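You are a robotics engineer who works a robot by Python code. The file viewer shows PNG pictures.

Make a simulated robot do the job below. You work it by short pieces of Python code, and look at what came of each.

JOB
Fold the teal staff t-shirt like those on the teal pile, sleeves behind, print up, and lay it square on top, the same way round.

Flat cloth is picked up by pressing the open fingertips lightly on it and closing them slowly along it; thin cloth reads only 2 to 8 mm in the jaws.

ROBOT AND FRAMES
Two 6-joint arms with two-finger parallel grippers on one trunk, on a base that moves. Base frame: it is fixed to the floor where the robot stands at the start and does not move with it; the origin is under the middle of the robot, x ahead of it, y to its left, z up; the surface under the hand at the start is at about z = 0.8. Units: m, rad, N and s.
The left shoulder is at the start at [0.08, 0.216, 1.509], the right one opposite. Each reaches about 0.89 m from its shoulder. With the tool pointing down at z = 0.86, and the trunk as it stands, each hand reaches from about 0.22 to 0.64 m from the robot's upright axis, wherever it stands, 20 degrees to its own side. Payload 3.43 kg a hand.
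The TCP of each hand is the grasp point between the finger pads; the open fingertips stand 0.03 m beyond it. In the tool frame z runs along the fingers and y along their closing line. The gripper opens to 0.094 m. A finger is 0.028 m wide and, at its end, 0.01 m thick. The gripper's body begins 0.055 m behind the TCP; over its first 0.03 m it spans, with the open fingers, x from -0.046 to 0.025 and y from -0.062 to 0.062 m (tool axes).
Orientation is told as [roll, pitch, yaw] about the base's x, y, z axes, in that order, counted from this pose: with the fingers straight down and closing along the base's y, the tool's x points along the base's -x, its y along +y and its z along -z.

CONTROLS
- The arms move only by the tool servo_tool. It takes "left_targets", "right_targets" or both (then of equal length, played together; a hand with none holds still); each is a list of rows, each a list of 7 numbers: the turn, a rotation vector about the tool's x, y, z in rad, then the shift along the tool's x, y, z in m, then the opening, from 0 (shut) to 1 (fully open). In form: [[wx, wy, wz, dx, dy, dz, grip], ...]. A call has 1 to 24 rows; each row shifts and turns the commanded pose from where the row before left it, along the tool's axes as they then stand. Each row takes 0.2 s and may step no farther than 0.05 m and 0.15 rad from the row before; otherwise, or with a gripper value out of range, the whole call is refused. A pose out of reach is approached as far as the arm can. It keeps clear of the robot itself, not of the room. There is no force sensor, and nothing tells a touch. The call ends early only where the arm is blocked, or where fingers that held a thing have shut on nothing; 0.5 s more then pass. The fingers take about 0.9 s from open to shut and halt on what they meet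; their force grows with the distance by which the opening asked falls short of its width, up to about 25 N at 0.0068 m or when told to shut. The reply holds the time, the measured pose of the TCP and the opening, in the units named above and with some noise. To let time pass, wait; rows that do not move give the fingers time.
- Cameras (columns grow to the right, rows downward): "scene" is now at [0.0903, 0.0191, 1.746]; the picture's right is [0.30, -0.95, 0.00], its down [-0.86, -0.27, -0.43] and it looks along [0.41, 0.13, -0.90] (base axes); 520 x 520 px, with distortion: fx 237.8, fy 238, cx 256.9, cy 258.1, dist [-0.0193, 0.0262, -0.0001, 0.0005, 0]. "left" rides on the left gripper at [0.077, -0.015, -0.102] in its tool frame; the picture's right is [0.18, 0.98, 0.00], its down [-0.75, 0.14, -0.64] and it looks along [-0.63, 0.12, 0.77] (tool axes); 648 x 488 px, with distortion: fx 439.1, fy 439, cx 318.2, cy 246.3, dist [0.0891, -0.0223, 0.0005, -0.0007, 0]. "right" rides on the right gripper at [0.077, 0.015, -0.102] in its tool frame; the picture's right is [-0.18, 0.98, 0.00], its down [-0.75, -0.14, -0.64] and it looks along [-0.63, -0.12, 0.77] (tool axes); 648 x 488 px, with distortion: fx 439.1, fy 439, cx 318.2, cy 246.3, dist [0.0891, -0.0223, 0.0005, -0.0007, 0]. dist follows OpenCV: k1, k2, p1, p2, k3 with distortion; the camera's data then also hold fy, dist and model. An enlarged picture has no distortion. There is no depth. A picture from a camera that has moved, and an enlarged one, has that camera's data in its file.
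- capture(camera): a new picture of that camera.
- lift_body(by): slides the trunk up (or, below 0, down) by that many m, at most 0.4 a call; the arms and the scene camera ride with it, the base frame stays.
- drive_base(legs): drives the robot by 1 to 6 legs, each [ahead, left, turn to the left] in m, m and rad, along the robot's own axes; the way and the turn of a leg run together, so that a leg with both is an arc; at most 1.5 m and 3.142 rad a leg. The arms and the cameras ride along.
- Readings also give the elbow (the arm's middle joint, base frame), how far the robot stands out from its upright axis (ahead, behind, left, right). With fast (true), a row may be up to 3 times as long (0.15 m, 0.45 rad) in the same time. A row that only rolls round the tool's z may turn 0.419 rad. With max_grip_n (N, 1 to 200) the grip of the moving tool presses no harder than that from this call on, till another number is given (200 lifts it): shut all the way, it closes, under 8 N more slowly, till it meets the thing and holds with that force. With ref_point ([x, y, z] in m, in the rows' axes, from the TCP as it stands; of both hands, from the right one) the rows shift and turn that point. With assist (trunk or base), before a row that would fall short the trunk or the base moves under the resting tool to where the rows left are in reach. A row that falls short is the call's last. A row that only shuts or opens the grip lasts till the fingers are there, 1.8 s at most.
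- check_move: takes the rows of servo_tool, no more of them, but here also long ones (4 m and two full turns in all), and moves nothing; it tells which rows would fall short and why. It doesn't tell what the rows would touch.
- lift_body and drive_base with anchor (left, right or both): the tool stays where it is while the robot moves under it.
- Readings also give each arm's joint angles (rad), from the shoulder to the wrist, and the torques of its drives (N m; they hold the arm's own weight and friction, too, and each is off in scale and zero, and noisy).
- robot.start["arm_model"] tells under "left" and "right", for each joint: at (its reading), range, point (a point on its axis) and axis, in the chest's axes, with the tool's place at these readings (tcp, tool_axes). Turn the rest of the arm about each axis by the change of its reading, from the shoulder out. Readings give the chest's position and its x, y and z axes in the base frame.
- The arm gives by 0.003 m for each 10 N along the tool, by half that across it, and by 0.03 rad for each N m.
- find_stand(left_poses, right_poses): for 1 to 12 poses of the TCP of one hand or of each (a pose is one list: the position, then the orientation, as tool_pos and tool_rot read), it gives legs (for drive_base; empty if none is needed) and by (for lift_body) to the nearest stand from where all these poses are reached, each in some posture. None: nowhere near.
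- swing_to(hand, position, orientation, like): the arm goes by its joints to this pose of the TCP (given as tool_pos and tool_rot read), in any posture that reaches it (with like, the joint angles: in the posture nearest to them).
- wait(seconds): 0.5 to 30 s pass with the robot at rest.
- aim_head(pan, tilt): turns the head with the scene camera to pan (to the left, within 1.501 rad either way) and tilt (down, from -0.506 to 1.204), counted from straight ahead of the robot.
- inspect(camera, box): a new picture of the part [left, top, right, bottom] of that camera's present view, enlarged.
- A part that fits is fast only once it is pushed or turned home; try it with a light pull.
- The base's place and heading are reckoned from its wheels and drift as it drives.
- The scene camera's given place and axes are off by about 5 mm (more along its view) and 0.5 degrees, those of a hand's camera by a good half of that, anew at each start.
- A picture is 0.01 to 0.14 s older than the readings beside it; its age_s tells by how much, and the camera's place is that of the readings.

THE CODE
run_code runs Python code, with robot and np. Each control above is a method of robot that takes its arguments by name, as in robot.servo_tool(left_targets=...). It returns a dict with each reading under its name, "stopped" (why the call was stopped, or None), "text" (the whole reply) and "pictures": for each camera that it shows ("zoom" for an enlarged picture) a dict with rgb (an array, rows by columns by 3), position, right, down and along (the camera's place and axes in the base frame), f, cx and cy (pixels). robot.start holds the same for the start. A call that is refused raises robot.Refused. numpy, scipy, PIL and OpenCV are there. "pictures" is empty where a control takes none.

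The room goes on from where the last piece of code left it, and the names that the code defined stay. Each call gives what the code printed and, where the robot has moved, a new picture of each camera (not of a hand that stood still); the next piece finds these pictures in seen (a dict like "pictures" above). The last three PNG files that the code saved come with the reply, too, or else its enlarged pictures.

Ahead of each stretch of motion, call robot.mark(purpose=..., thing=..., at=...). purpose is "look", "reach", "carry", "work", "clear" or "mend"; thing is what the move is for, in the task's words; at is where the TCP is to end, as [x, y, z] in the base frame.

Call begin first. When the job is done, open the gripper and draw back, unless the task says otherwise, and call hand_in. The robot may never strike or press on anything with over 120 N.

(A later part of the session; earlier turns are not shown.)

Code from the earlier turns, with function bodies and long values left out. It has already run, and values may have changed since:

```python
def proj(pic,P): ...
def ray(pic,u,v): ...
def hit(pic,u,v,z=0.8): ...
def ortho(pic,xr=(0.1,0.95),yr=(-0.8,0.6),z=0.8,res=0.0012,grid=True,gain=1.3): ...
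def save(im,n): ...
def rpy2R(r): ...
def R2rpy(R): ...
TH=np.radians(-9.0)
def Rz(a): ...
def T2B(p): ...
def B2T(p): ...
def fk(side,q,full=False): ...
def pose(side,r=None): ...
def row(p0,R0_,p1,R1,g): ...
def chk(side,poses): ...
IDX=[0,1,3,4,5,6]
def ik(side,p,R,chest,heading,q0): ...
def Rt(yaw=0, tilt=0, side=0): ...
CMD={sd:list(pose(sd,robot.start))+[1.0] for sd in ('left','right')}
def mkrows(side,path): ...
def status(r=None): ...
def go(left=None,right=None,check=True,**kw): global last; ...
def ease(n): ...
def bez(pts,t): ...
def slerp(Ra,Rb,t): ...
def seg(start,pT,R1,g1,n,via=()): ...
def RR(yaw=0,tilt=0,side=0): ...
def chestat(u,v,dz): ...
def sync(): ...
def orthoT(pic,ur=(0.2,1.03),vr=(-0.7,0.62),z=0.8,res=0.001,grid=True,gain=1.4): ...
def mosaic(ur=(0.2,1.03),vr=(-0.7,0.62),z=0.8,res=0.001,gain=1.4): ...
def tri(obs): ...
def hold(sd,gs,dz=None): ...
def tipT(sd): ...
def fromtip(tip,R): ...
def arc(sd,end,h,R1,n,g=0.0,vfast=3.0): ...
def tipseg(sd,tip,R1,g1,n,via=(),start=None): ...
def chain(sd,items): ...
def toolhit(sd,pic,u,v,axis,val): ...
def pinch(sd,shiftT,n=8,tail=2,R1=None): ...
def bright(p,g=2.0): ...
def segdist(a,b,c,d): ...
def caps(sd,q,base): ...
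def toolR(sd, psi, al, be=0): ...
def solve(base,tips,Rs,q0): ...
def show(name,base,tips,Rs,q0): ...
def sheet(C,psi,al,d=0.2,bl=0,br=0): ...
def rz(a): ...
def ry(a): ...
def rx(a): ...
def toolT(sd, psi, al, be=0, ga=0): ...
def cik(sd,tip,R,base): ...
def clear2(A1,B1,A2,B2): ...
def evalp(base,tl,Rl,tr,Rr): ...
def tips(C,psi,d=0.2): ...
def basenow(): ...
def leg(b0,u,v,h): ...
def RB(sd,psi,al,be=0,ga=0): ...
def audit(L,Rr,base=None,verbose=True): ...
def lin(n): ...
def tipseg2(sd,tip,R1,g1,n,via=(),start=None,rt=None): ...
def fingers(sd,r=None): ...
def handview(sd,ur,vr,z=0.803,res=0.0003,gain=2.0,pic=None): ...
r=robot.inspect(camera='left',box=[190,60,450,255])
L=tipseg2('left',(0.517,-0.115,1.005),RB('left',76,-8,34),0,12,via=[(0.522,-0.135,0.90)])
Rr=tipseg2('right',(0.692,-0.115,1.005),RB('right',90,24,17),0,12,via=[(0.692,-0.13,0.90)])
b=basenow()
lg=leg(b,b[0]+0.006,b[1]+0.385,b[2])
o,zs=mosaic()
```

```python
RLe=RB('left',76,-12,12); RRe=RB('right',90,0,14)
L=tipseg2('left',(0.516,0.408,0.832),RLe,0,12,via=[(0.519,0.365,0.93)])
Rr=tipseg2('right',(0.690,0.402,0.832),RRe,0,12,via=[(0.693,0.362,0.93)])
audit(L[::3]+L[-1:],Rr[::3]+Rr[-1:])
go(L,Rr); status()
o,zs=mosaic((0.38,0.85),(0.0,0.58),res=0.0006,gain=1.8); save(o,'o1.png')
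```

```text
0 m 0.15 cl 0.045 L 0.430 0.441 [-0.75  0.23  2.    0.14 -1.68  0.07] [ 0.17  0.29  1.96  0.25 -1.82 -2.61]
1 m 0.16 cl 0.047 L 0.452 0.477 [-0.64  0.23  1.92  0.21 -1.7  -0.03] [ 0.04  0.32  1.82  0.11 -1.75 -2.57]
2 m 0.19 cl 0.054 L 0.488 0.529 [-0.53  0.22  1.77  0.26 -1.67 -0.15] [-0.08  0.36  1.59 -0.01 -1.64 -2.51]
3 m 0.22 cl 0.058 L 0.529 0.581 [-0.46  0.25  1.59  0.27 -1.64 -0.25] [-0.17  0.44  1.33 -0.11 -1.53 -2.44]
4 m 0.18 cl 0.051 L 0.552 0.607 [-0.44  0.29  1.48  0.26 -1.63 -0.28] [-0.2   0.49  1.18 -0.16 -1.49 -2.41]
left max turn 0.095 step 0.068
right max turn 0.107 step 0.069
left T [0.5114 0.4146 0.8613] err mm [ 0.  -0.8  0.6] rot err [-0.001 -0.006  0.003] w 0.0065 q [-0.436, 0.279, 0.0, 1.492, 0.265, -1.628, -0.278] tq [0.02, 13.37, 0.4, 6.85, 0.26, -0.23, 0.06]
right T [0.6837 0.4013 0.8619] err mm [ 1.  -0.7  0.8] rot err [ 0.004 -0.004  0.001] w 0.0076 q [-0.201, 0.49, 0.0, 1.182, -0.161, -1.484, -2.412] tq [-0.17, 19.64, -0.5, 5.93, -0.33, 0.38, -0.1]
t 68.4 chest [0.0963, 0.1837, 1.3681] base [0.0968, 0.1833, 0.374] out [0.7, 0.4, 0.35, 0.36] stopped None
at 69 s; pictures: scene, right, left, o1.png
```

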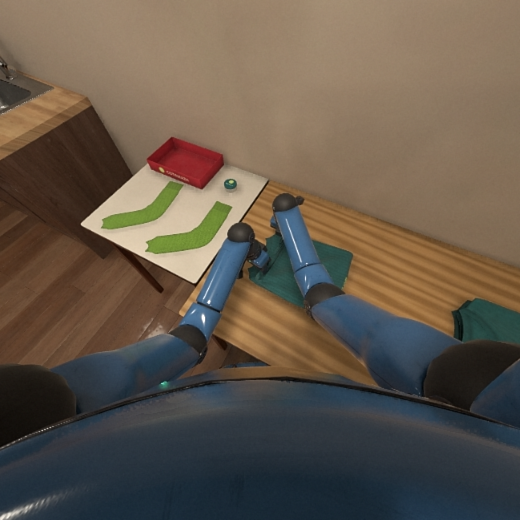

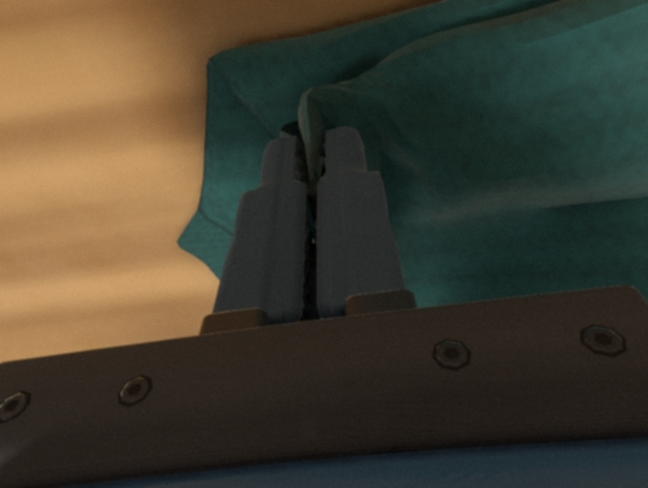

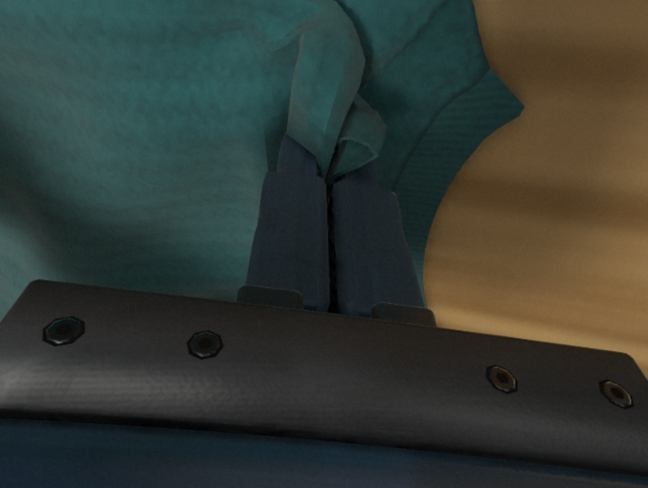

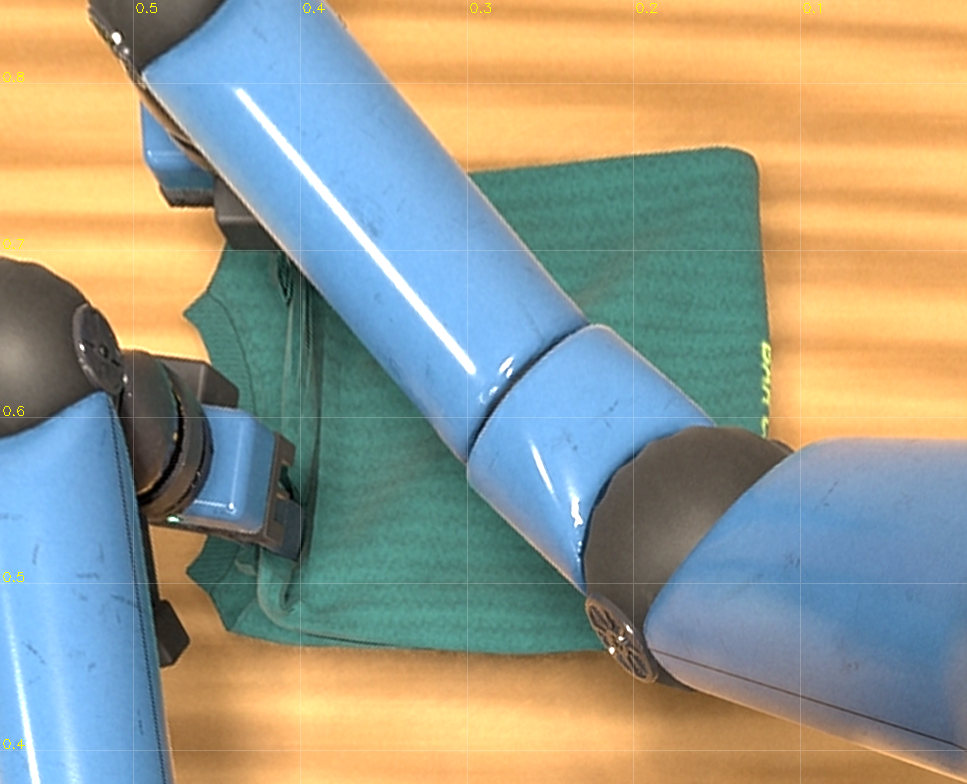

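```python
b=basenow()
for dz in (-0.14,-0.17,-0.19,-0.21):
  for br in (3,8):
    m,ql,qr,Ll,Lr,cl=evalp((b[0],b[1],b[2],dz),(0.50,0.445,0.803),toolT('left',90,-10,0,10),(0.70,0.432,0.803),toolT('right',90,-10,br,-10))
    print(dz,br,'m %.2f cl %.3f L %.3f %.3f'%(m,cl,Ll,Lr),np.round(ql[IDX],2),np.round(qr[IDX],2))
pl=robot.capture(camera='left')['pictures']['left']; pr=robot.capture(camera='right')['pictures']['right']
save(np.hstack([handview('left',(0.45,0.77),(0.33,0.52),pic=pl,res=0.0004,gain=2.5),handview('right',(0.45,0.77),(0.33,0.52),pic=pr,res=0.0004,gain=2.5)]),'o1.png')
```

```text
-0.14 3 m -0.11 cl 0.057 L 0.583 0.697 [-0.4   0.35  1.32  0.17 -1.69  0.06] [-0.23  0.95  0.25 -0.17 -1.29 -2.16]
-0.14 8 m -0.05 cl 0.043 L 0.583 0.685 [-0.4   0.35  1.32  0.17 -1.69  0.06] [-0.25  0.94  0.25 -0.24 -1.22 -2.11]
-0.17 3 m -0.04 cl 0.054 L 0.567 0.683 [-0.4   0.35  1.41  0.18 -1.78  0.08] [-0.23  0.98  0.28 -0.17 -1.35 -2.17]
-0.17 8 m 0.02 cl 0.036 L 0.567 0.671 [-0.4   0.35  1.41  0.18 -1.78  0.08] [-0.25  0.81  0.61 -0.22 -1.45 -2.16]
-0.19 3 m 0.00 cl 0.049 L 0.556 0.675 [-0.4   0.36  1.46  0.18 -1.84  0.09] [-0.23  0.88  0.54 -0.16 -1.51 -2.19]
-0.19 8 m 0.06 cl 0.035 L 0.556 0.662 [-0.4   0.36  1.46  0.18 -1.84  0.09] [-0.25  0.79  0.72 -0.22 -1.53 -2.18]
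-0.21 3 m 0.04 cl 0.046 L 0.546 0.667 [-0.4   0.37  1.51  0.18 -1.9   0.1 ] [-0.23  0.85  0.67 -0.16 -1.6  -2.21]
-0.21 8 m 0.08 cl 0.034 L 0.546 0.654 [-0.4   0.37  1.51  0.18 -1.9   0.1 ] [-0.25  0.77  0.81 -0.22 -1.61 -2.2 ]
at 69 s; pictures: o1.png
```

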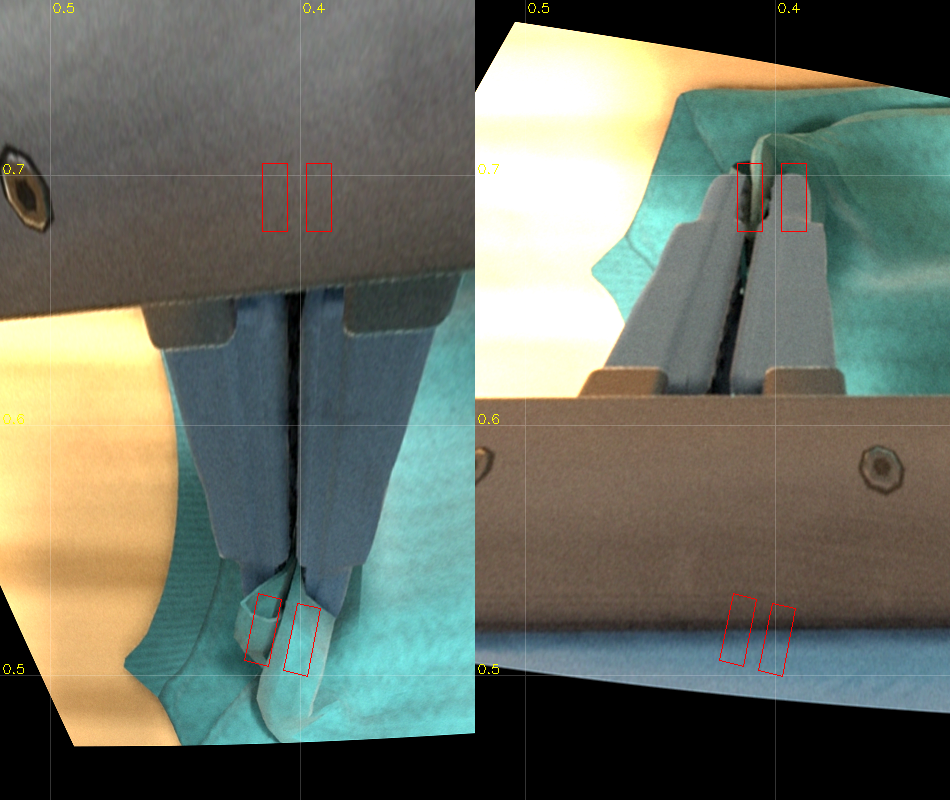

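```python
robot.mark(purpose='reach',thing='both shoulders of the folded t-shirt, all layers',at=list(T2B([0.70,0.43,0.835])))
last=robot.lift_body(by=-0.055,anchor='both'); sync(); print(basenow(),tipT('left'),tipT('right'))
RLs=RB('left',90,-10,0,10); RRs=RB('right',90,-10,4,-10)
RLm=slerp(CMD['left'][1],RLs,0.5); RRm=slerp(CMD['right'][1],RRs,0.5)
L=chain('left',[((0.514,0.410,0.822),slerp(CMD['left'][1],RLs,0.15),0.0,2),((0.506,0.432,0.821),RLm,0.64,5),((0.496,0.444,0.820),RLs,0.64,4)])
Rr=chain('right',[((0.691,0.403,0.822),slerp(CMD['right'][1],RRs,0.15),0.0,2),((0.696,0.423,0.821),RRm,0.6,5),((0.701,0.432,0.820),RRs,0.6,4)])
go(L,Rr); status()
pl=robot.capture(camera='left')['pictures']['left']; pr=robot.capture(camera='right')['pictures']['right']
save(np.hstack([handview('left',(0.45,0.77),(0.33,0.52),pic=pl,res=0.0004,gain=2.5),handview('right',(0.45,0.77),(0.33,0.52),pic=pr,res=0.0004,gain=2.5)]),'o1.png')
o,zs=mosaic((0.38,0.85),(0.0,0.58),res=0.0006,gain=1.8); save(o,'o2.png')
```

```text
(np.float64(0.06644485791247282), np.float64(0.1967161682653241), np.float64(0.5310796326794897), np.float64(-0.19490000000000007)) [0.51653083 0.40713837 0.83272827] [0.69089634 0.40206324 0.83271797]
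left T [0.4961 0.4499 0.8493] err mm [ 0.1  0.6 -0.2] rot err [ 0.003  0.007 -0.003] w 0.0599 q [-0.4, 0.36, 0.0, 1.529, 0.182, -1.915, 0.101] tq [-0.33, 15.8, 0.77, 6.82, 0.22, -0.03, 0.03]
right T [0.6999 0.437  0.849 ] err mm [ 1.  -0.2 -0.5] rot err [-0.004  0.005 -0.003] w 0.0539 q [-0.232, 0.845, 0.0, 0.684, -0.175, -1.606, -2.21] tq [0.14, 24.04, -0.35, 5.36, -0.15, 0.05, 0.0]
t 73.4 chest [0.0964, 0.184, 1.3136] base [0.0968, 0.1833, 0.374] out [0.75, 0.4, 0.35, 0.36] stopped None
at 74 s; pictures: scene, right, left, o1.png, o2.png
```

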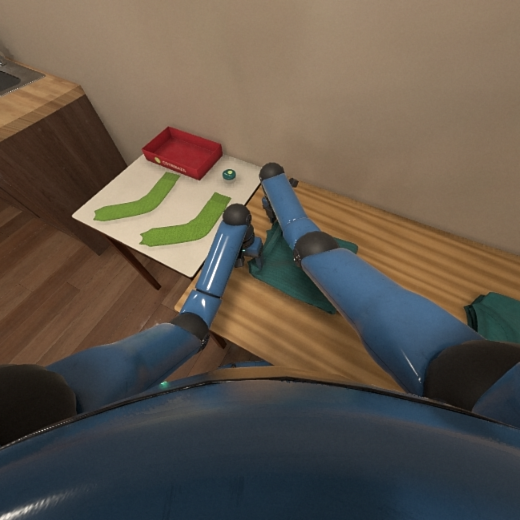

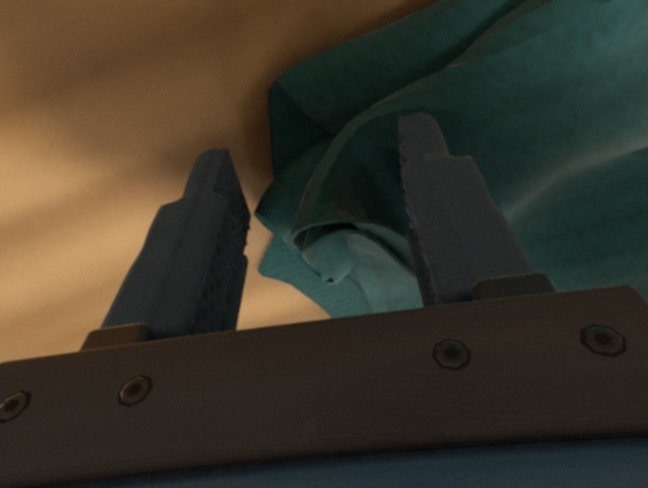

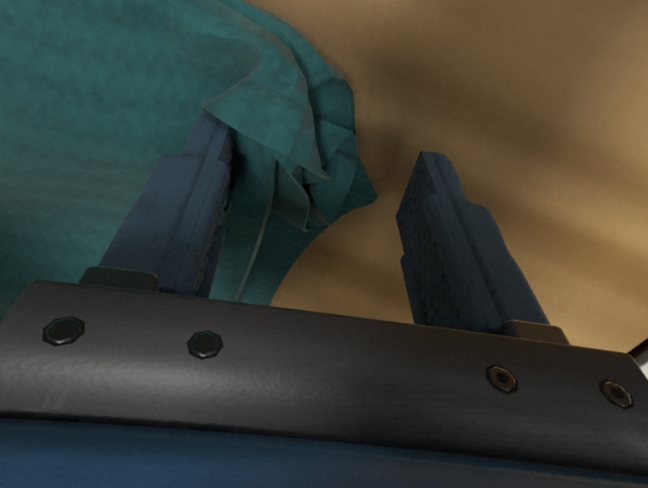

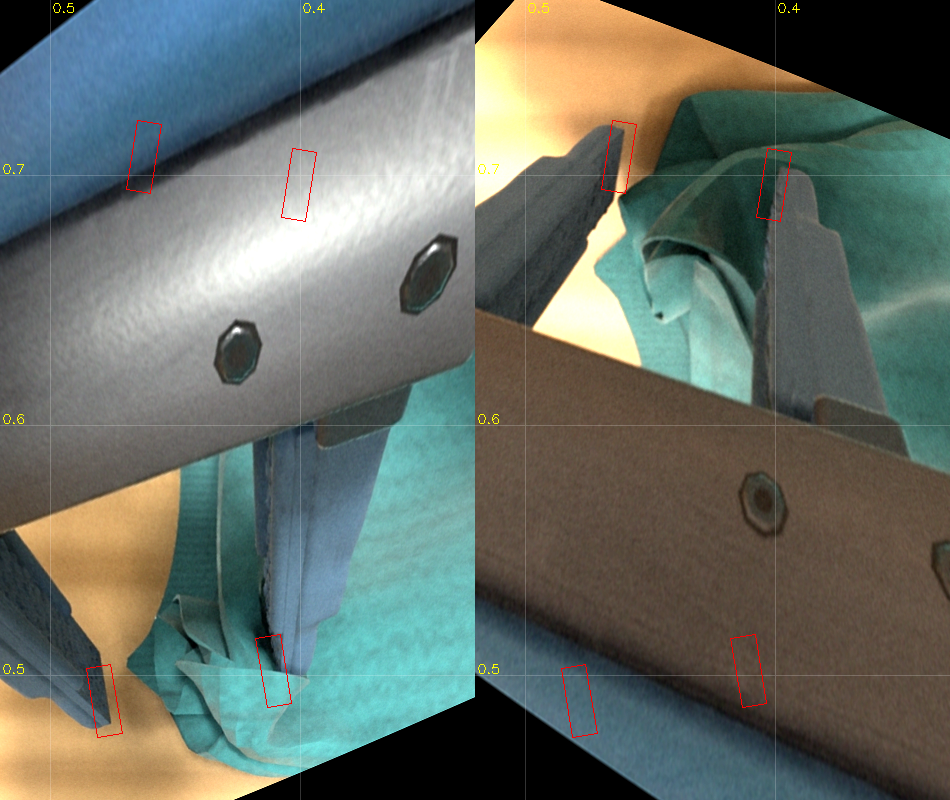

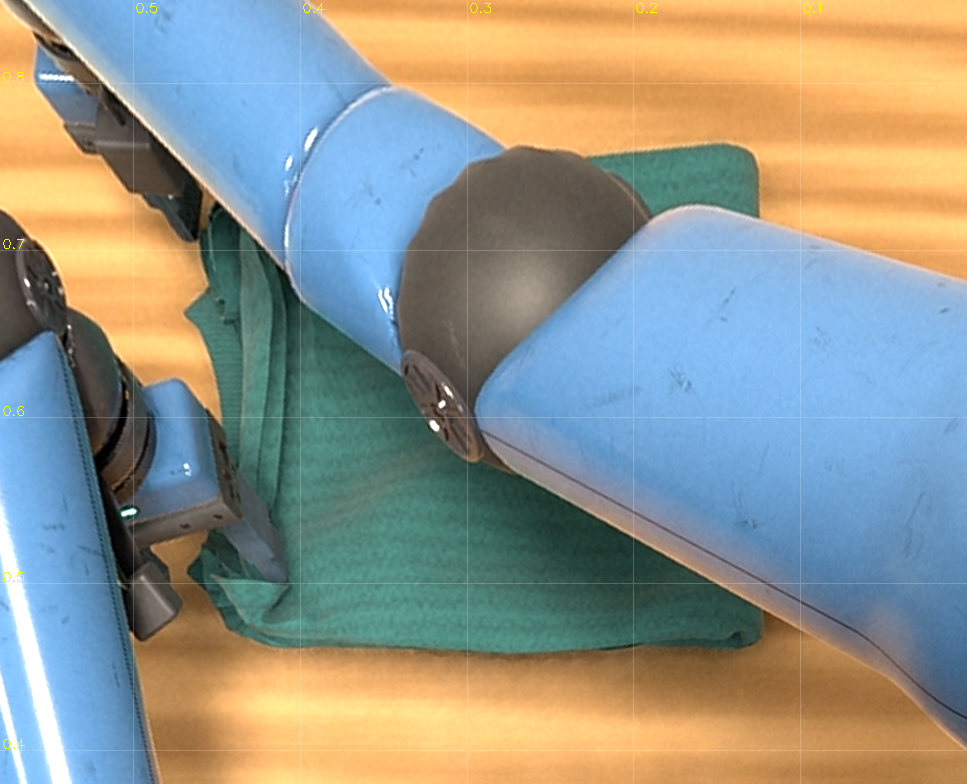

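```python
go(tipseg('left',(0.498,0.445,0.8035),RLs,0.59,5,via=[(0.498,0.445,0.816)]),tipseg('right',(0.690,0.436,0.8045),RRs,0.58,5,via=[(0.690,0.436,0.820)])); status()
for sd in CMD: print(sd,[np.round(min(p[2] for p in F),4) for F in fingers(sd)])
```

```text
left T [0.4976 0.4501 0.8366] err mm [-0.4 -0.1  3.6] rot err [-0.004  0.001 -0.003] w 0.055 q [-0.396, 0.356, 0.0, 1.489, 0.185, -1.868, 0.089] tq [0.14, 11.96, 0.51, 4.63, -0.46, 0.42, 0.06]
right T [0.6875 0.4408 0.8361] err mm [-0.4 -0.4  2.1] rot err [-0.001  0.    -0.002] w 0.054 q [-0.251, 0.824, 0.0, 0.681, -0.175, -1.581, -2.185] tq [-1.07, 20.19, -0.1, 4.21, 0.08, -0.03, -0.1]
t 78.5 chest [0.0947, 0.1834, 1.3136] base [0.0968, 0.1832, 0.374] out [0.74, 0.4, 0.35, 0.36] stopped None
left [np.float64(0.811), np.float64(0.7996)]
right [np.float64(0.7988), np.float64(0.8091)]
at 79 s; pictures: scene, right, left
```

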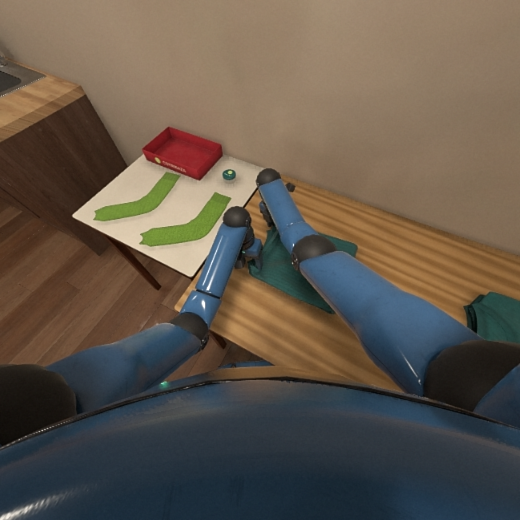

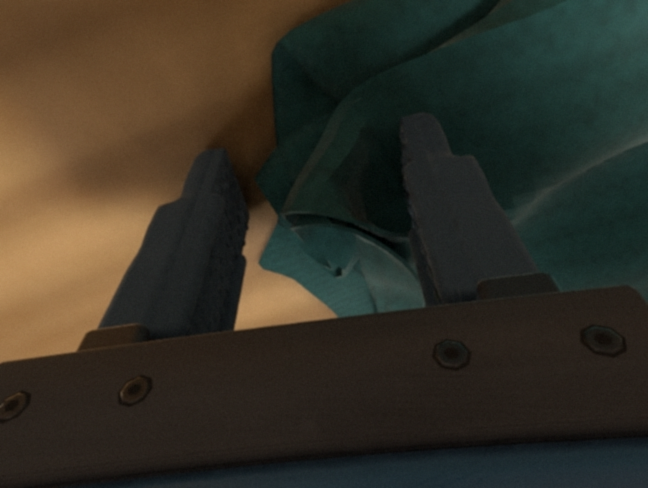

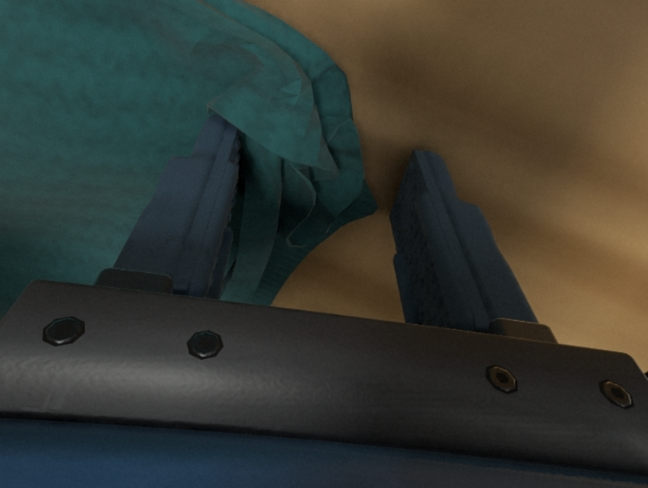

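```python
go(pinch('left',(0.003,-0.018,-0.001),n=9,R1=RB('left',90,-15,0,10)),pinch('right',(-0.003,-0.018,-0.001),n=9,R1=RB('right',90,-14,4,-10))); status()
for sd in CMD: print(sd,[np.round(min(p[2] for p in F),4) for F in fingers(sd)])
r=robot.inspect(camera='right',box=[170,30,470,255]); save(bright(r['pictures']['zoom'],2.5),'z1.png')
r=robot.inspect(camera='left',box=[170,30,470,255]); save(bright(r['pictures']['zoom'],3.0),'z2.png')
o,zs=mosaic((0.38,0.85),(0.0,0.58),res=0.0006,gain=1.8); save(o,'o2.png')
```

```text
left T [0.5004 0.4369 0.8378] err mm [-0.6  2.1  6.2] rot err [ 0.001 -0.001 -0.002] w 0.0084 q [-0.391, 0.365, 0.0, 1.468, 0.271, -1.862, 0.108] tq [-2.21, 9.47, 0.49, 3.0, 0.24, -0.28, 0.17]
right T [0.684  0.4269 0.8363] err mm [-0.9  1.6  3.7] rot err [ 0.002  0.002 -0.   ] w 0.0077 q [-0.253, 0.81, 0.0, 0.698, -0.22, -1.634, -2.194] tq [0.53, 17.64, -0.53, 3.65, -0.2, -0.2, 0.04]
t 84.3 chest [0.0943, 0.1844, 1.3136] base [0.0968, 0.1833, 0.374] out [0.73, 0.4, 0.35, 0.36] stopped None
left [np.float64(0.8088), np.float64(0.8041)]
right [np.float64(0.8022), np.float64(0.8062)]
at 84 s; pictures: scene, right, left, z1.png, z2.png, o2.png
```

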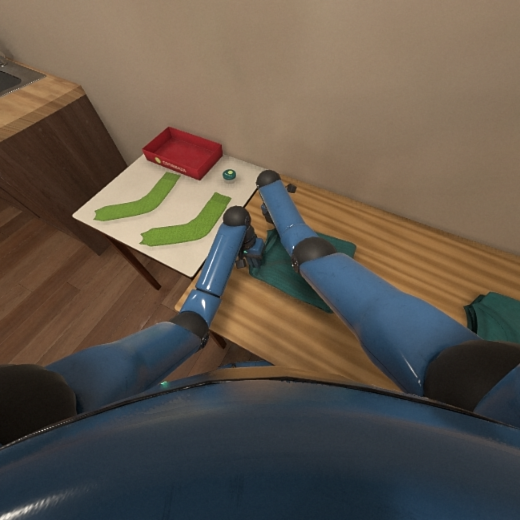

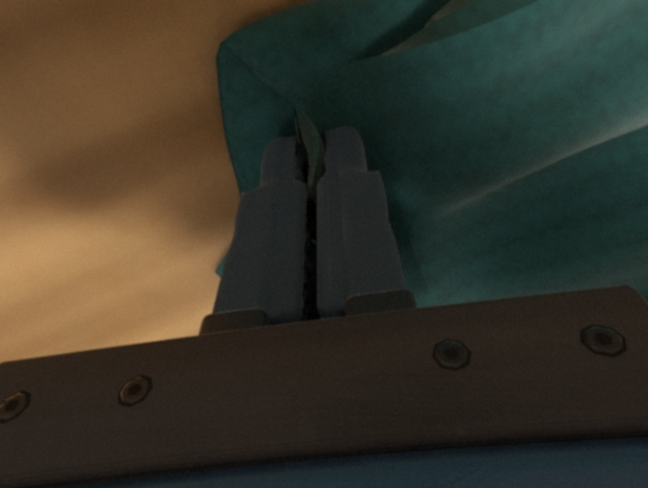

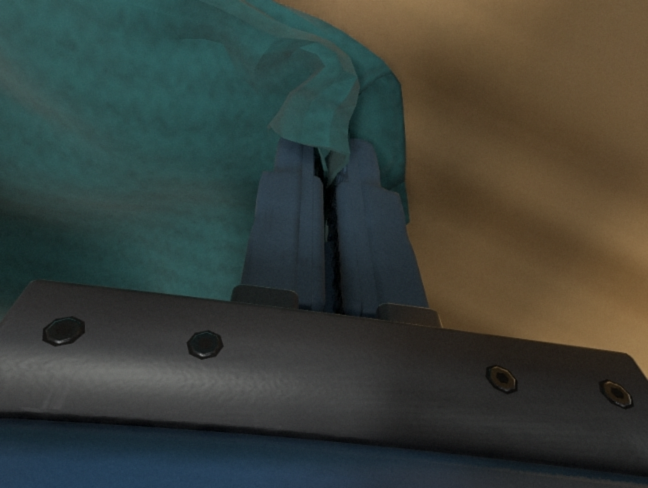

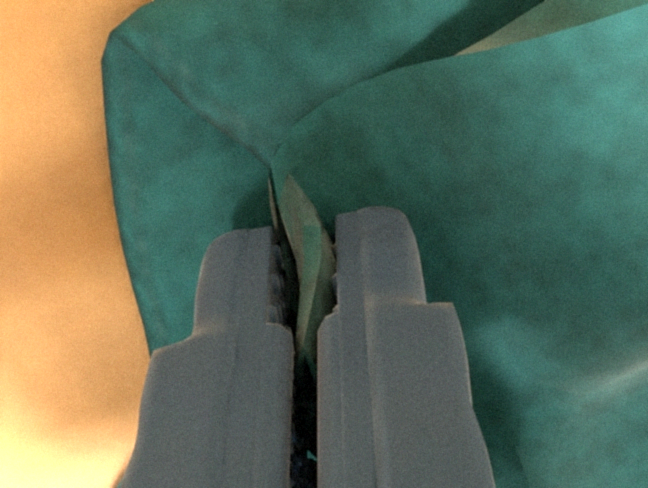

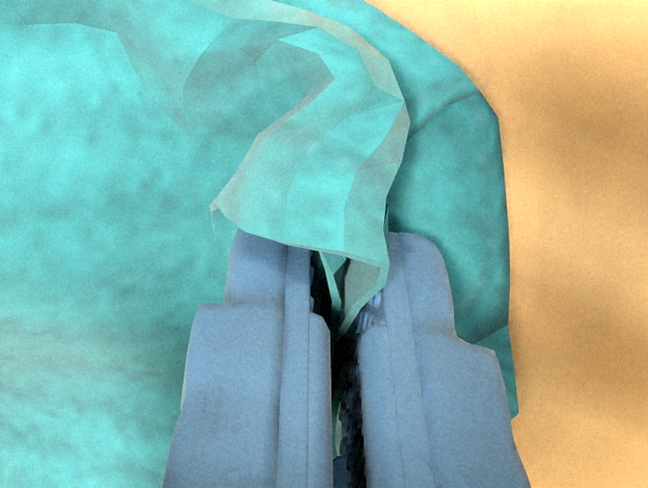

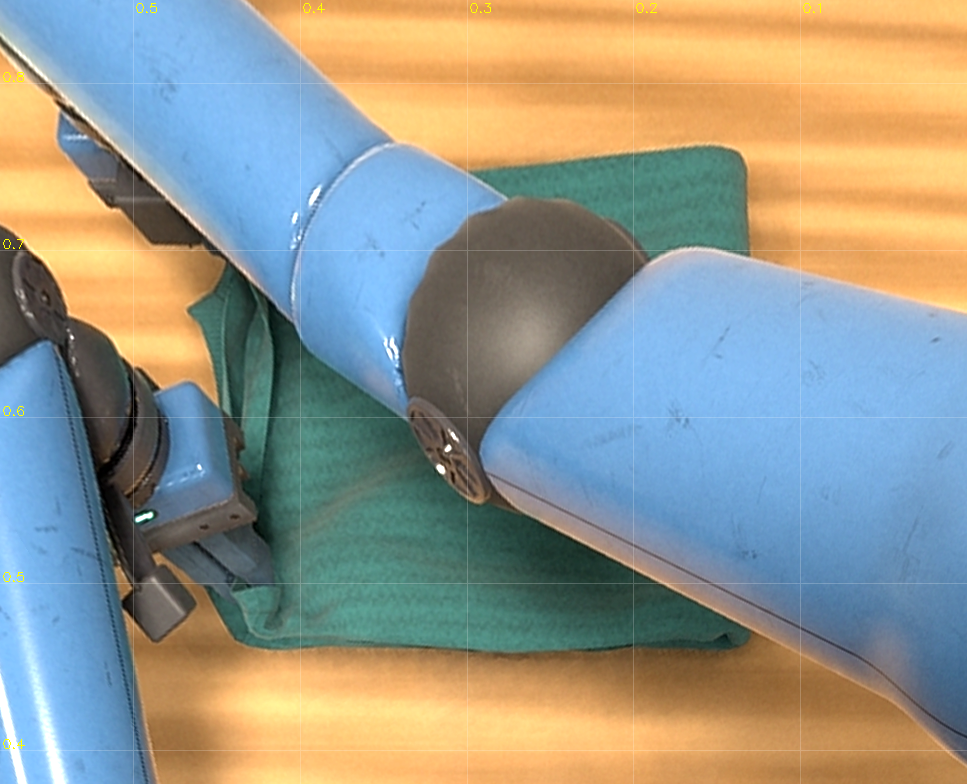

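```python
def gripPose(sd,u,vin,g,al,zout,be,ga):
    # inner pad's edge at (u,vin); lowest edge of the outer fingertip at height zout
    Rt_=toolT(sd,90,al,be,ga); s=1 if sd=='left' else -1   # tool +y*s points to +v
    inner=Rt_@np.array([0,-s*g/2,0.0305]); outer=min((Rt_@np.array([x,s*(g/2+0.008),0.0305]) for x in (-0.014,0.014)),key=lambda p:p[2])
    tcp=np.array([u-inner[0],vin-inner[1],zout-outer[2]])
    return (T2B(tcp),Rz(TH)@Rt_,g/0.094)
robot.mark(purpose='mend',thing='grip the shoulders of the t-shirt anew, with all layers',at=list(T2B([0.69,0.42,0.835])))
L=[gripPose('left',0.502,0.421,0.009,-14,0.8065,0,10)[:2]+(0.0,),gripPose('left',0.502,0.417,0.02,-12,0.808,0,10),gripPose('left',0.502,0.411,0.035,-10,0.808,0,10),gripPose('left',0.502,0.404,0.05,-9,0.807,0,10),gripPose('left',0.502,0.403,0.05,-9,0.8065,0,10),gripPose('left',0.502,0.403,0.05,-9,0.806,0,10),gripPose('left',0.502,0.403,0.05,-9,0.803,0,10),gripPose('left',0.502,0.403,0.05,-9,0.7992,0,10)]
Rr=[gripPose('right',0.685,0.413,0.008,-13,0.805,3,-10)[:2]+(0.0,),gripPose('right',0.685,0.408,0.02,-11,0.807,2,-10),gripPose('right',0.685,0.401,0.035,-9,0.807,1,-10),gripPose('right',0.685,0.394,0.05,-7.5,0.807,0,-10),gripPose('right',0.685,0.393,0.05,-7.5,0.8065,0,-10),gripPose('right',0.685,0.393,0.05,-7.5,0.806,0,-10),gripPose('right',0.685,0.393,0.05,-7.5,0.803,0,-10),gripPose('right',0.685,0.393,0.05,-7.5,0.7992,0,-10)]
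for sd in CMD: print(sd,np.round(np.array(fingers(sd)).mean(1),4))
go(L,Rr); status()
for sd in CMD: print(sd,[np.round(min(p[2] for p in F),4) for F in fingers(sd)],np.round(np.array(fingers(sd)).mean(1),4))
pl=robot.capture(camera='left')['pictures']['left']; pr=robot.capture(camera='right')['pictures']['right']
save(np.hstack([handview('left',(0.45,0.77),(0.33,0.52),pic=pl,res=0.0004,gain=2.5),handview('right',(0.45,0.77),(0.33,0.52),pic=pr,res=0.0004,gain=2.5)]),'o1.png')
```

```text
left [[0.502  0.4202 0.8107]
 [0.4988 0.4378 0.806 ]]
right [[0.6876 0.428  0.8048]
 [0.6846 0.4111 0.8088]]
left T [0.4969 0.4325 0.8373] err mm [-0.8  0.4  2.5] rot err [0.001 0.003 0.001] w 0.05 q [-0.442, 0.349, 0.0, 1.506, 0.164, -1.869, 0.134] tq [-0.38, 12.57, 0.42, 4.89, 0.3, -0.02, 0.0]
right T [0.689  0.4221 0.8365] err mm [-0.4  0.7  2.5] rot err [-0.008 -0.001  0.   ] w 0.0503 q [-0.201, 0.78, 0.0, 0.773, -0.105, -1.642, -2.239] tq [-0.22, 20.68, -0.41, 4.74, -0.07, 0.08, -0.04]
t 86.4 chest [0.0951, 0.1839, 1.3137] base [0.0968, 0.1833, 0.374] out [0.73, 0.4, 0.35, 0.36] stopped None
left [np.float64(0.8106), np.float64(0.8014)] [[0.502  0.3985 0.8118]
 [0.4915 0.4569 0.8026]]
right [np.float64(0.8012), np.float64(0.8093)] [[0.6943 0.4473 0.8022]
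 [0.6838 0.3885 0.8104]]
at 86 s; pictures: scene, right, left, o1.png
```

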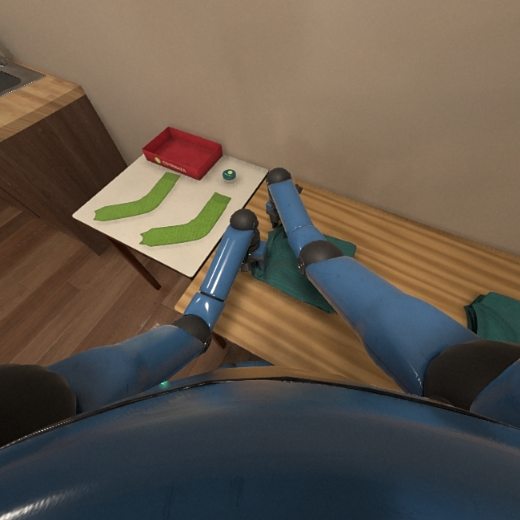

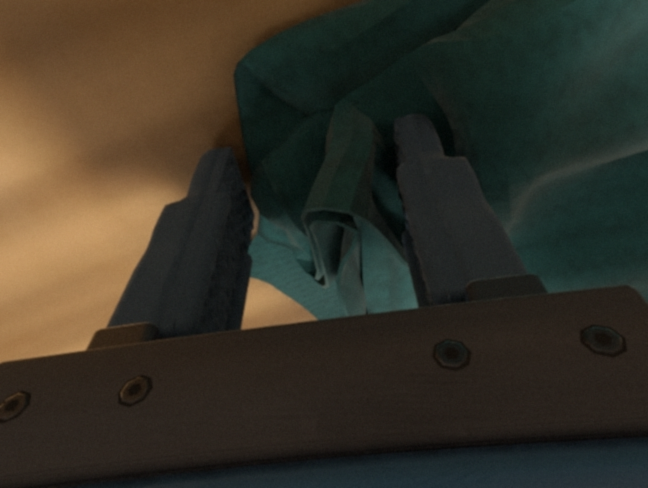

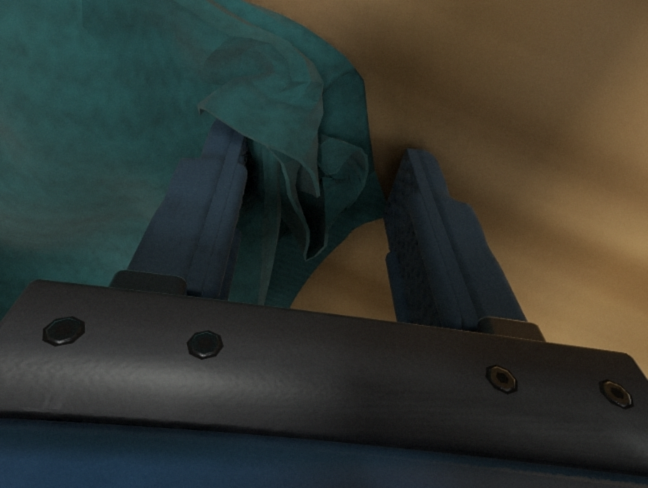

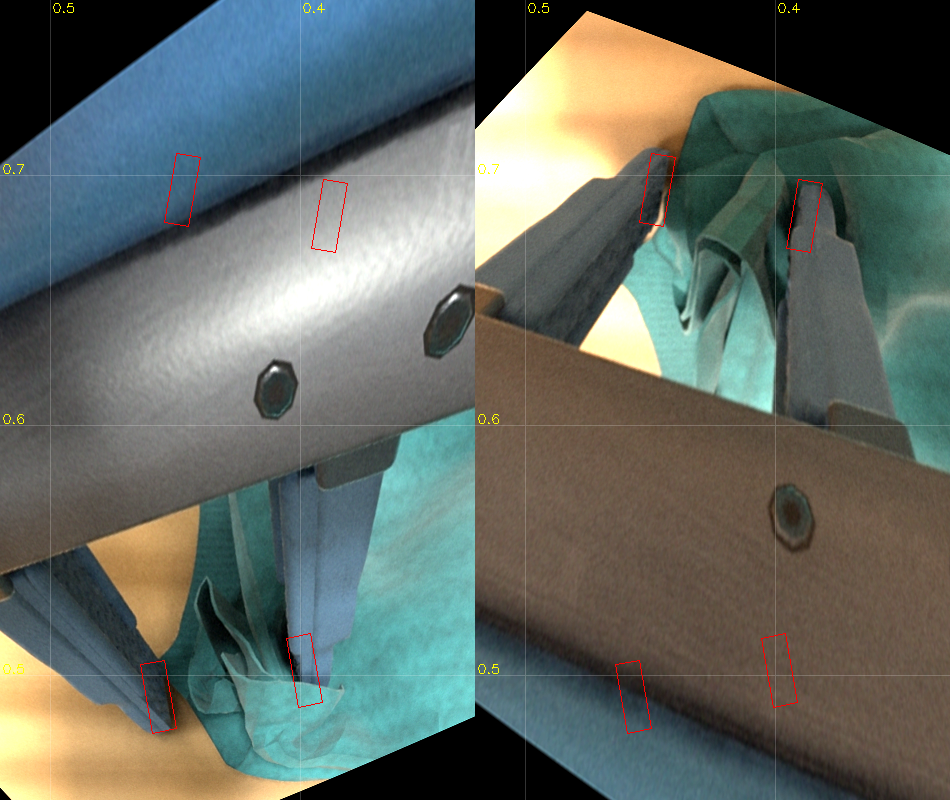

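```python
gl=[0.05,0.05,0.047,0.043,0.039,0.035,0.031,0.028,0.028]
all_=[-11,-12.5,-13,-13.7,-14.5,-15.3,-16.2,-17,-17.3]
alr=[-9.5,-11,-11.5,-12.2,-13,-13.7,-14.4,-15,-15.3]
gpos=[0.05,0.05,0.05,0.047,0.043,0.039,0.035,0.031,0.028]
L=[gripPose('left',0.502,0.403,gp,a,0.7988,0,10)[:2]+(g/0.094,) for g,gp,a in zip(gl,gpos,all_)]
Rr=[gripPose('right',0.685,0.393,gp,a,0.7988,0,-10)[:2]+(g/0.094,) for g,gp,a in zip(gl,gpos,alr)]
go(L,Rr); status()
for sd in CMD: print(sd,[np.round(min(p[2] for p in F),4) for F in fingers(sd)],np.round(np.array(fingers(sd)).mean(1),4))
r=robot.inspect(camera='right',box=[170,30,470,255]); save(bright(r['pictures']['zoom'],2.5),'z1.png')
r=robot.inspect(camera='left',box=[170,30,470,255]); save(bright(r['pictures']['zoom'],3.0),'z2.png')
o,zs=mosaic((0.38,0.85),(0.0,0.58),res=0.0006,gain=1.8); save(o,'o2.png')
```

```text
left T [0.4985 0.427  0.8373] err mm [-1.   1.8  2.2] rot err [ 0.008  0.002 -0.001] w 0.0264 q [-0.398, 0.358, 0.0, 1.473, 0.304, -1.862, 0.126] tq [-1.53, 12.48, 0.36, 5.1, 0.44, -0.02, 0.07]
right T [0.6869 0.4155 0.8366] err mm [-0.6  1.1  2. ] rot err [ 0.005 -0.003 -0.003] w 0.0274 q [-0.225, 0.848, 0.0, 0.623, -0.19, -1.653, -2.208] tq [0.83, 19.69, -0.27, 4.61, -0.19, -0.15, -0.06]
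t 88.8 chest [0.095, 0.1843, 1.3136] base [0.0968, 0.1834, 0.374] out [0.73, 0.4, 0.35, 0.36] stopped None
left [np.float64(0.8111), np.float64(0.8007)] [[0.5016 0.401  0.8133]
 [0.4953 0.4353 0.8029]]
right [np.float64(0.8004), np.float64(0.81)] [[0.6902 0.4253 0.8024]
 [0.6836 0.3898 0.8119]]
at 89 s; pictures: scene, right, left, z1.png, z2.png, o2.png
```

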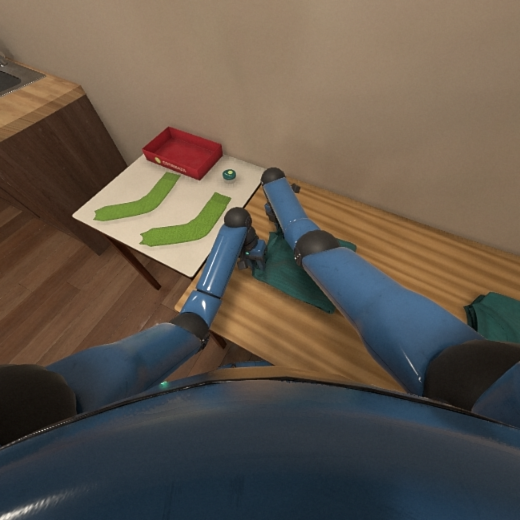

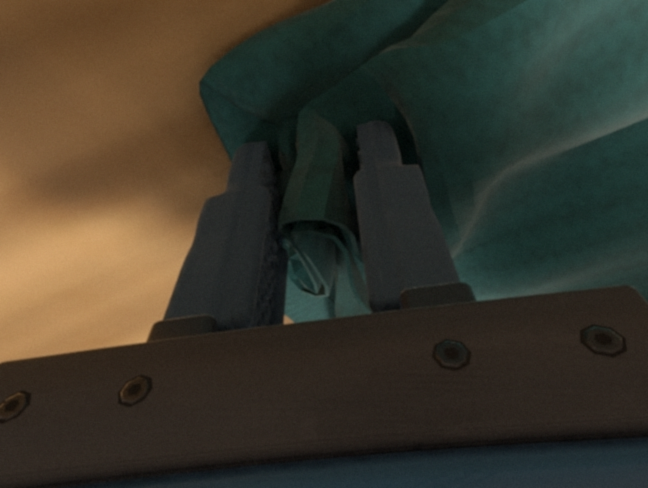

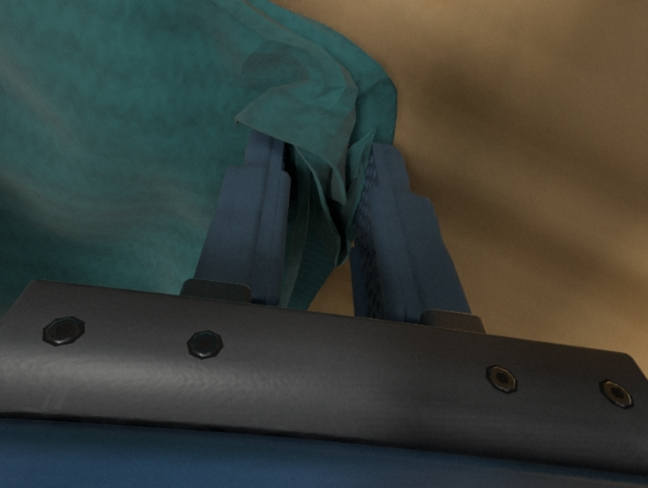

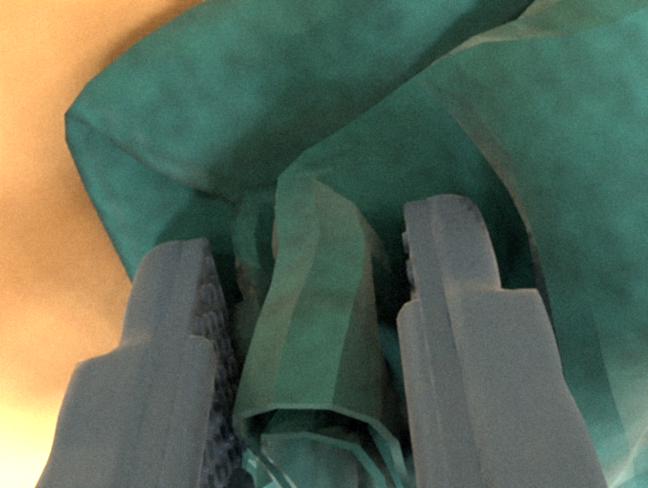

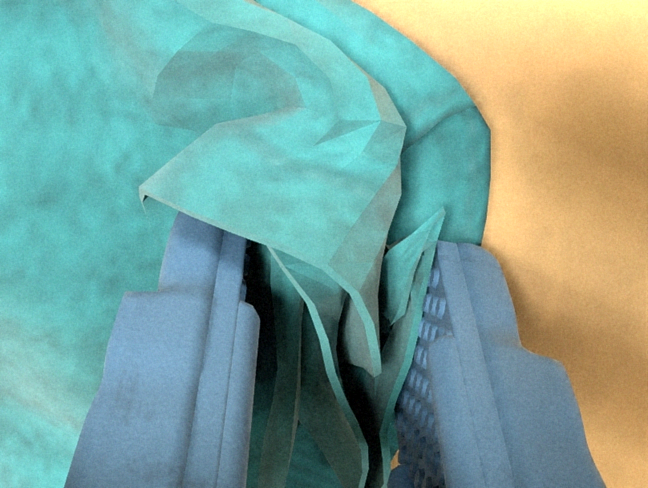

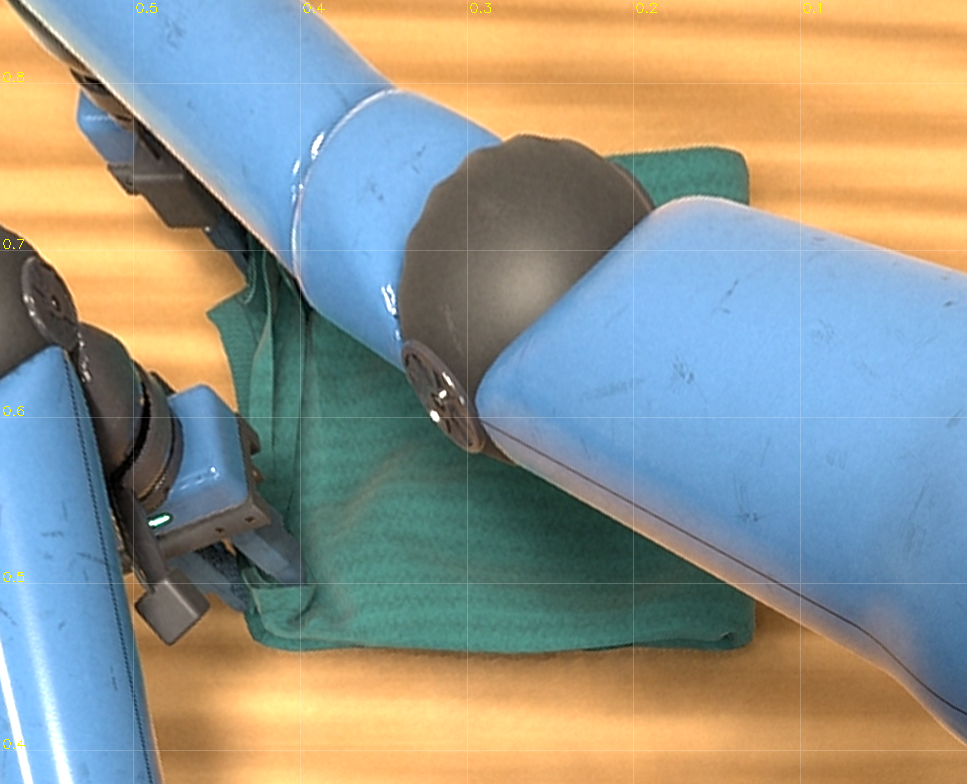

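```python
pl0,pr0=pl,pr
pl=robot.capture(camera='left')['pictures']['left']; pr=robot.capture(camera='right')['pictures']['right']
save(np.hstack([handview('right',(0.62,0.76),(0.36,0.48),pic=pr0,res=0.0002,gain=3),handview('right',(0.62,0.76),(0.36,0.48),pic=pr,res=0.0002,gain=3)]),'o1.png')
r=robot.inspect(camera='right',box=[220,110,380,330]); save(bright(r['pictures']['zoom'],3.5),'z1.png')
r=robot.inspect(camera='scene',box=[232,205,292,285]); save(bright(r['pictures']['zoom'],2.5),'z2.png')
```

```text
at 89 s; pictures: o1.png, z1.png, z2.png
```

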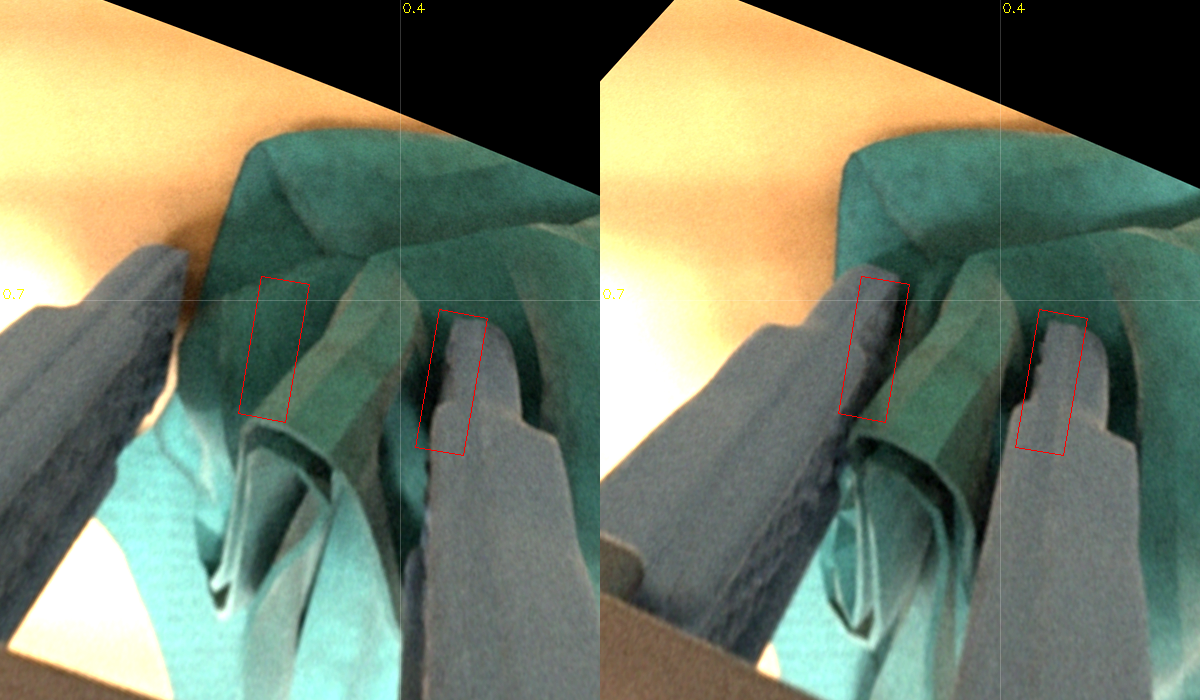

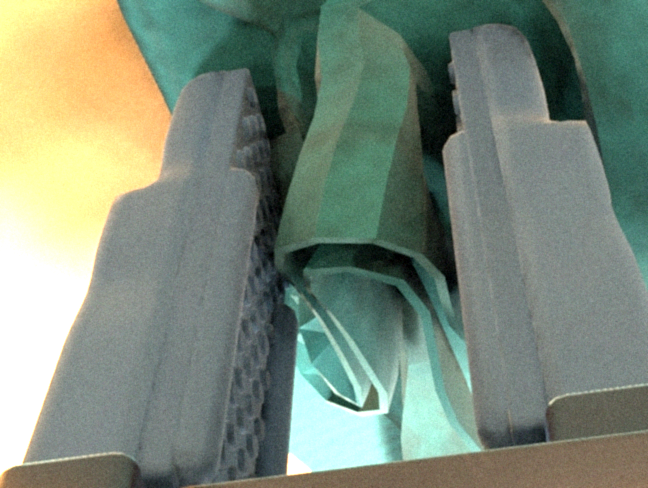

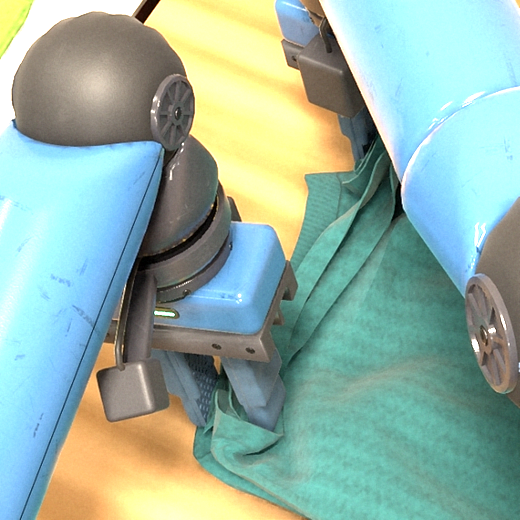

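```python
gl=[0.028,0.025,0.022,0.019,0.015,0.0,0.0,0.0]
gpos=[0.027,0.027,0.025,0.022,0.019,0.016,0.013,0.012]
L=[gripPose('left',0.502,vi,gp,a,0.7988,0,10)[:2]+(g/0.094,) for g,gp,a,vi in zip(gl,gpos,[-18,-19,-20,-21,-22,-23,-24,-24],np.linspace(0.402,0.398,8))]
Rr=[gripPose('right',0.685,vi,gp,a,0.7985,1,-10)[:2]+(g/0.094,) for g,gp,a,vi in zip(gl,gpos,[-16.5,-17.5,-18.5,-19.5,-20,-20.5,-21,-21],[0.391,0.388,0.386,0.385,0.384,0.384,0.384,0.384])]
audit(L[-1:],Rr[-1:])
go(L,Rr); status()
for sd in CMD: print(sd,[np.round(min(p[2] for p in F),4) for F in fingers(sd)],np.round(np.array(fingers(sd)).mean(1),4))
r=robot.inspect(camera='right',box=[170,30,470,255]); save(bright(r['pictures']['zoom'],2.5),'z1.png')
r=robot.inspect(camera='left',box=[170,30,470,255]); save(bright(r['pictures']['zoom'],3.0),'z2.png')
r=robot.inspect(camera='scene',box=[232,205,292,285]); save(bright(r['pictures']['zoom'],2.5),'z3.png')
```

```text
0 m 0.00 cl 0.053 L 0.564 0.675 [-0.37  0.37  1.42  0.43 -1.83  0.12] [-0.24  0.87  0.55 -0.27 -1.66 -2.2 ]
left max turn 0.117 step 0.010
right max turn 0.101 step 0.014
left T [0.5002 0.4184 0.8366] err mm [-0.8  2.6  3.3] rot err [-0.002  0.004 -0.003] w 0.0074 q [-0.367, 0.367, 0.0, 1.428, 0.431, -1.848, 0.117] tq [-1.89, 11.66, 0.54, 4.33, 0.21, 0.1, 0.11]
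right T [0.6852 0.4021 0.8364] err mm [-0.3  1.7  3.4] rot err [-0.002  0.001 -0.001] w 0.0084 q [-0.239, 0.873, 0.0, 0.555, -0.274, -1.674, -2.196] tq [0.55, 19.26, -0.12, 4.08, -0.19, -0.09, -0.01]
t 90.8 chest [0.0948, 0.1845, 1.3136] base [0.0968, 0.1833, 0.374] out [0.73, 0.4, 0.35, 0.36] stopped None
left [np.float64(0.8092), np.float64(0.8022)] [[0.5016 0.3981 0.8123]
 [0.4986 0.4137 0.8053]]
right [np.float64(0.8019), np.float64(0.8083)] [[0.6873 0.3996 0.8047]
 [0.6841 0.3827 0.8112]]
at 91 s; pictures: scene, right, left, z1.png, z2.png, z3.png
```

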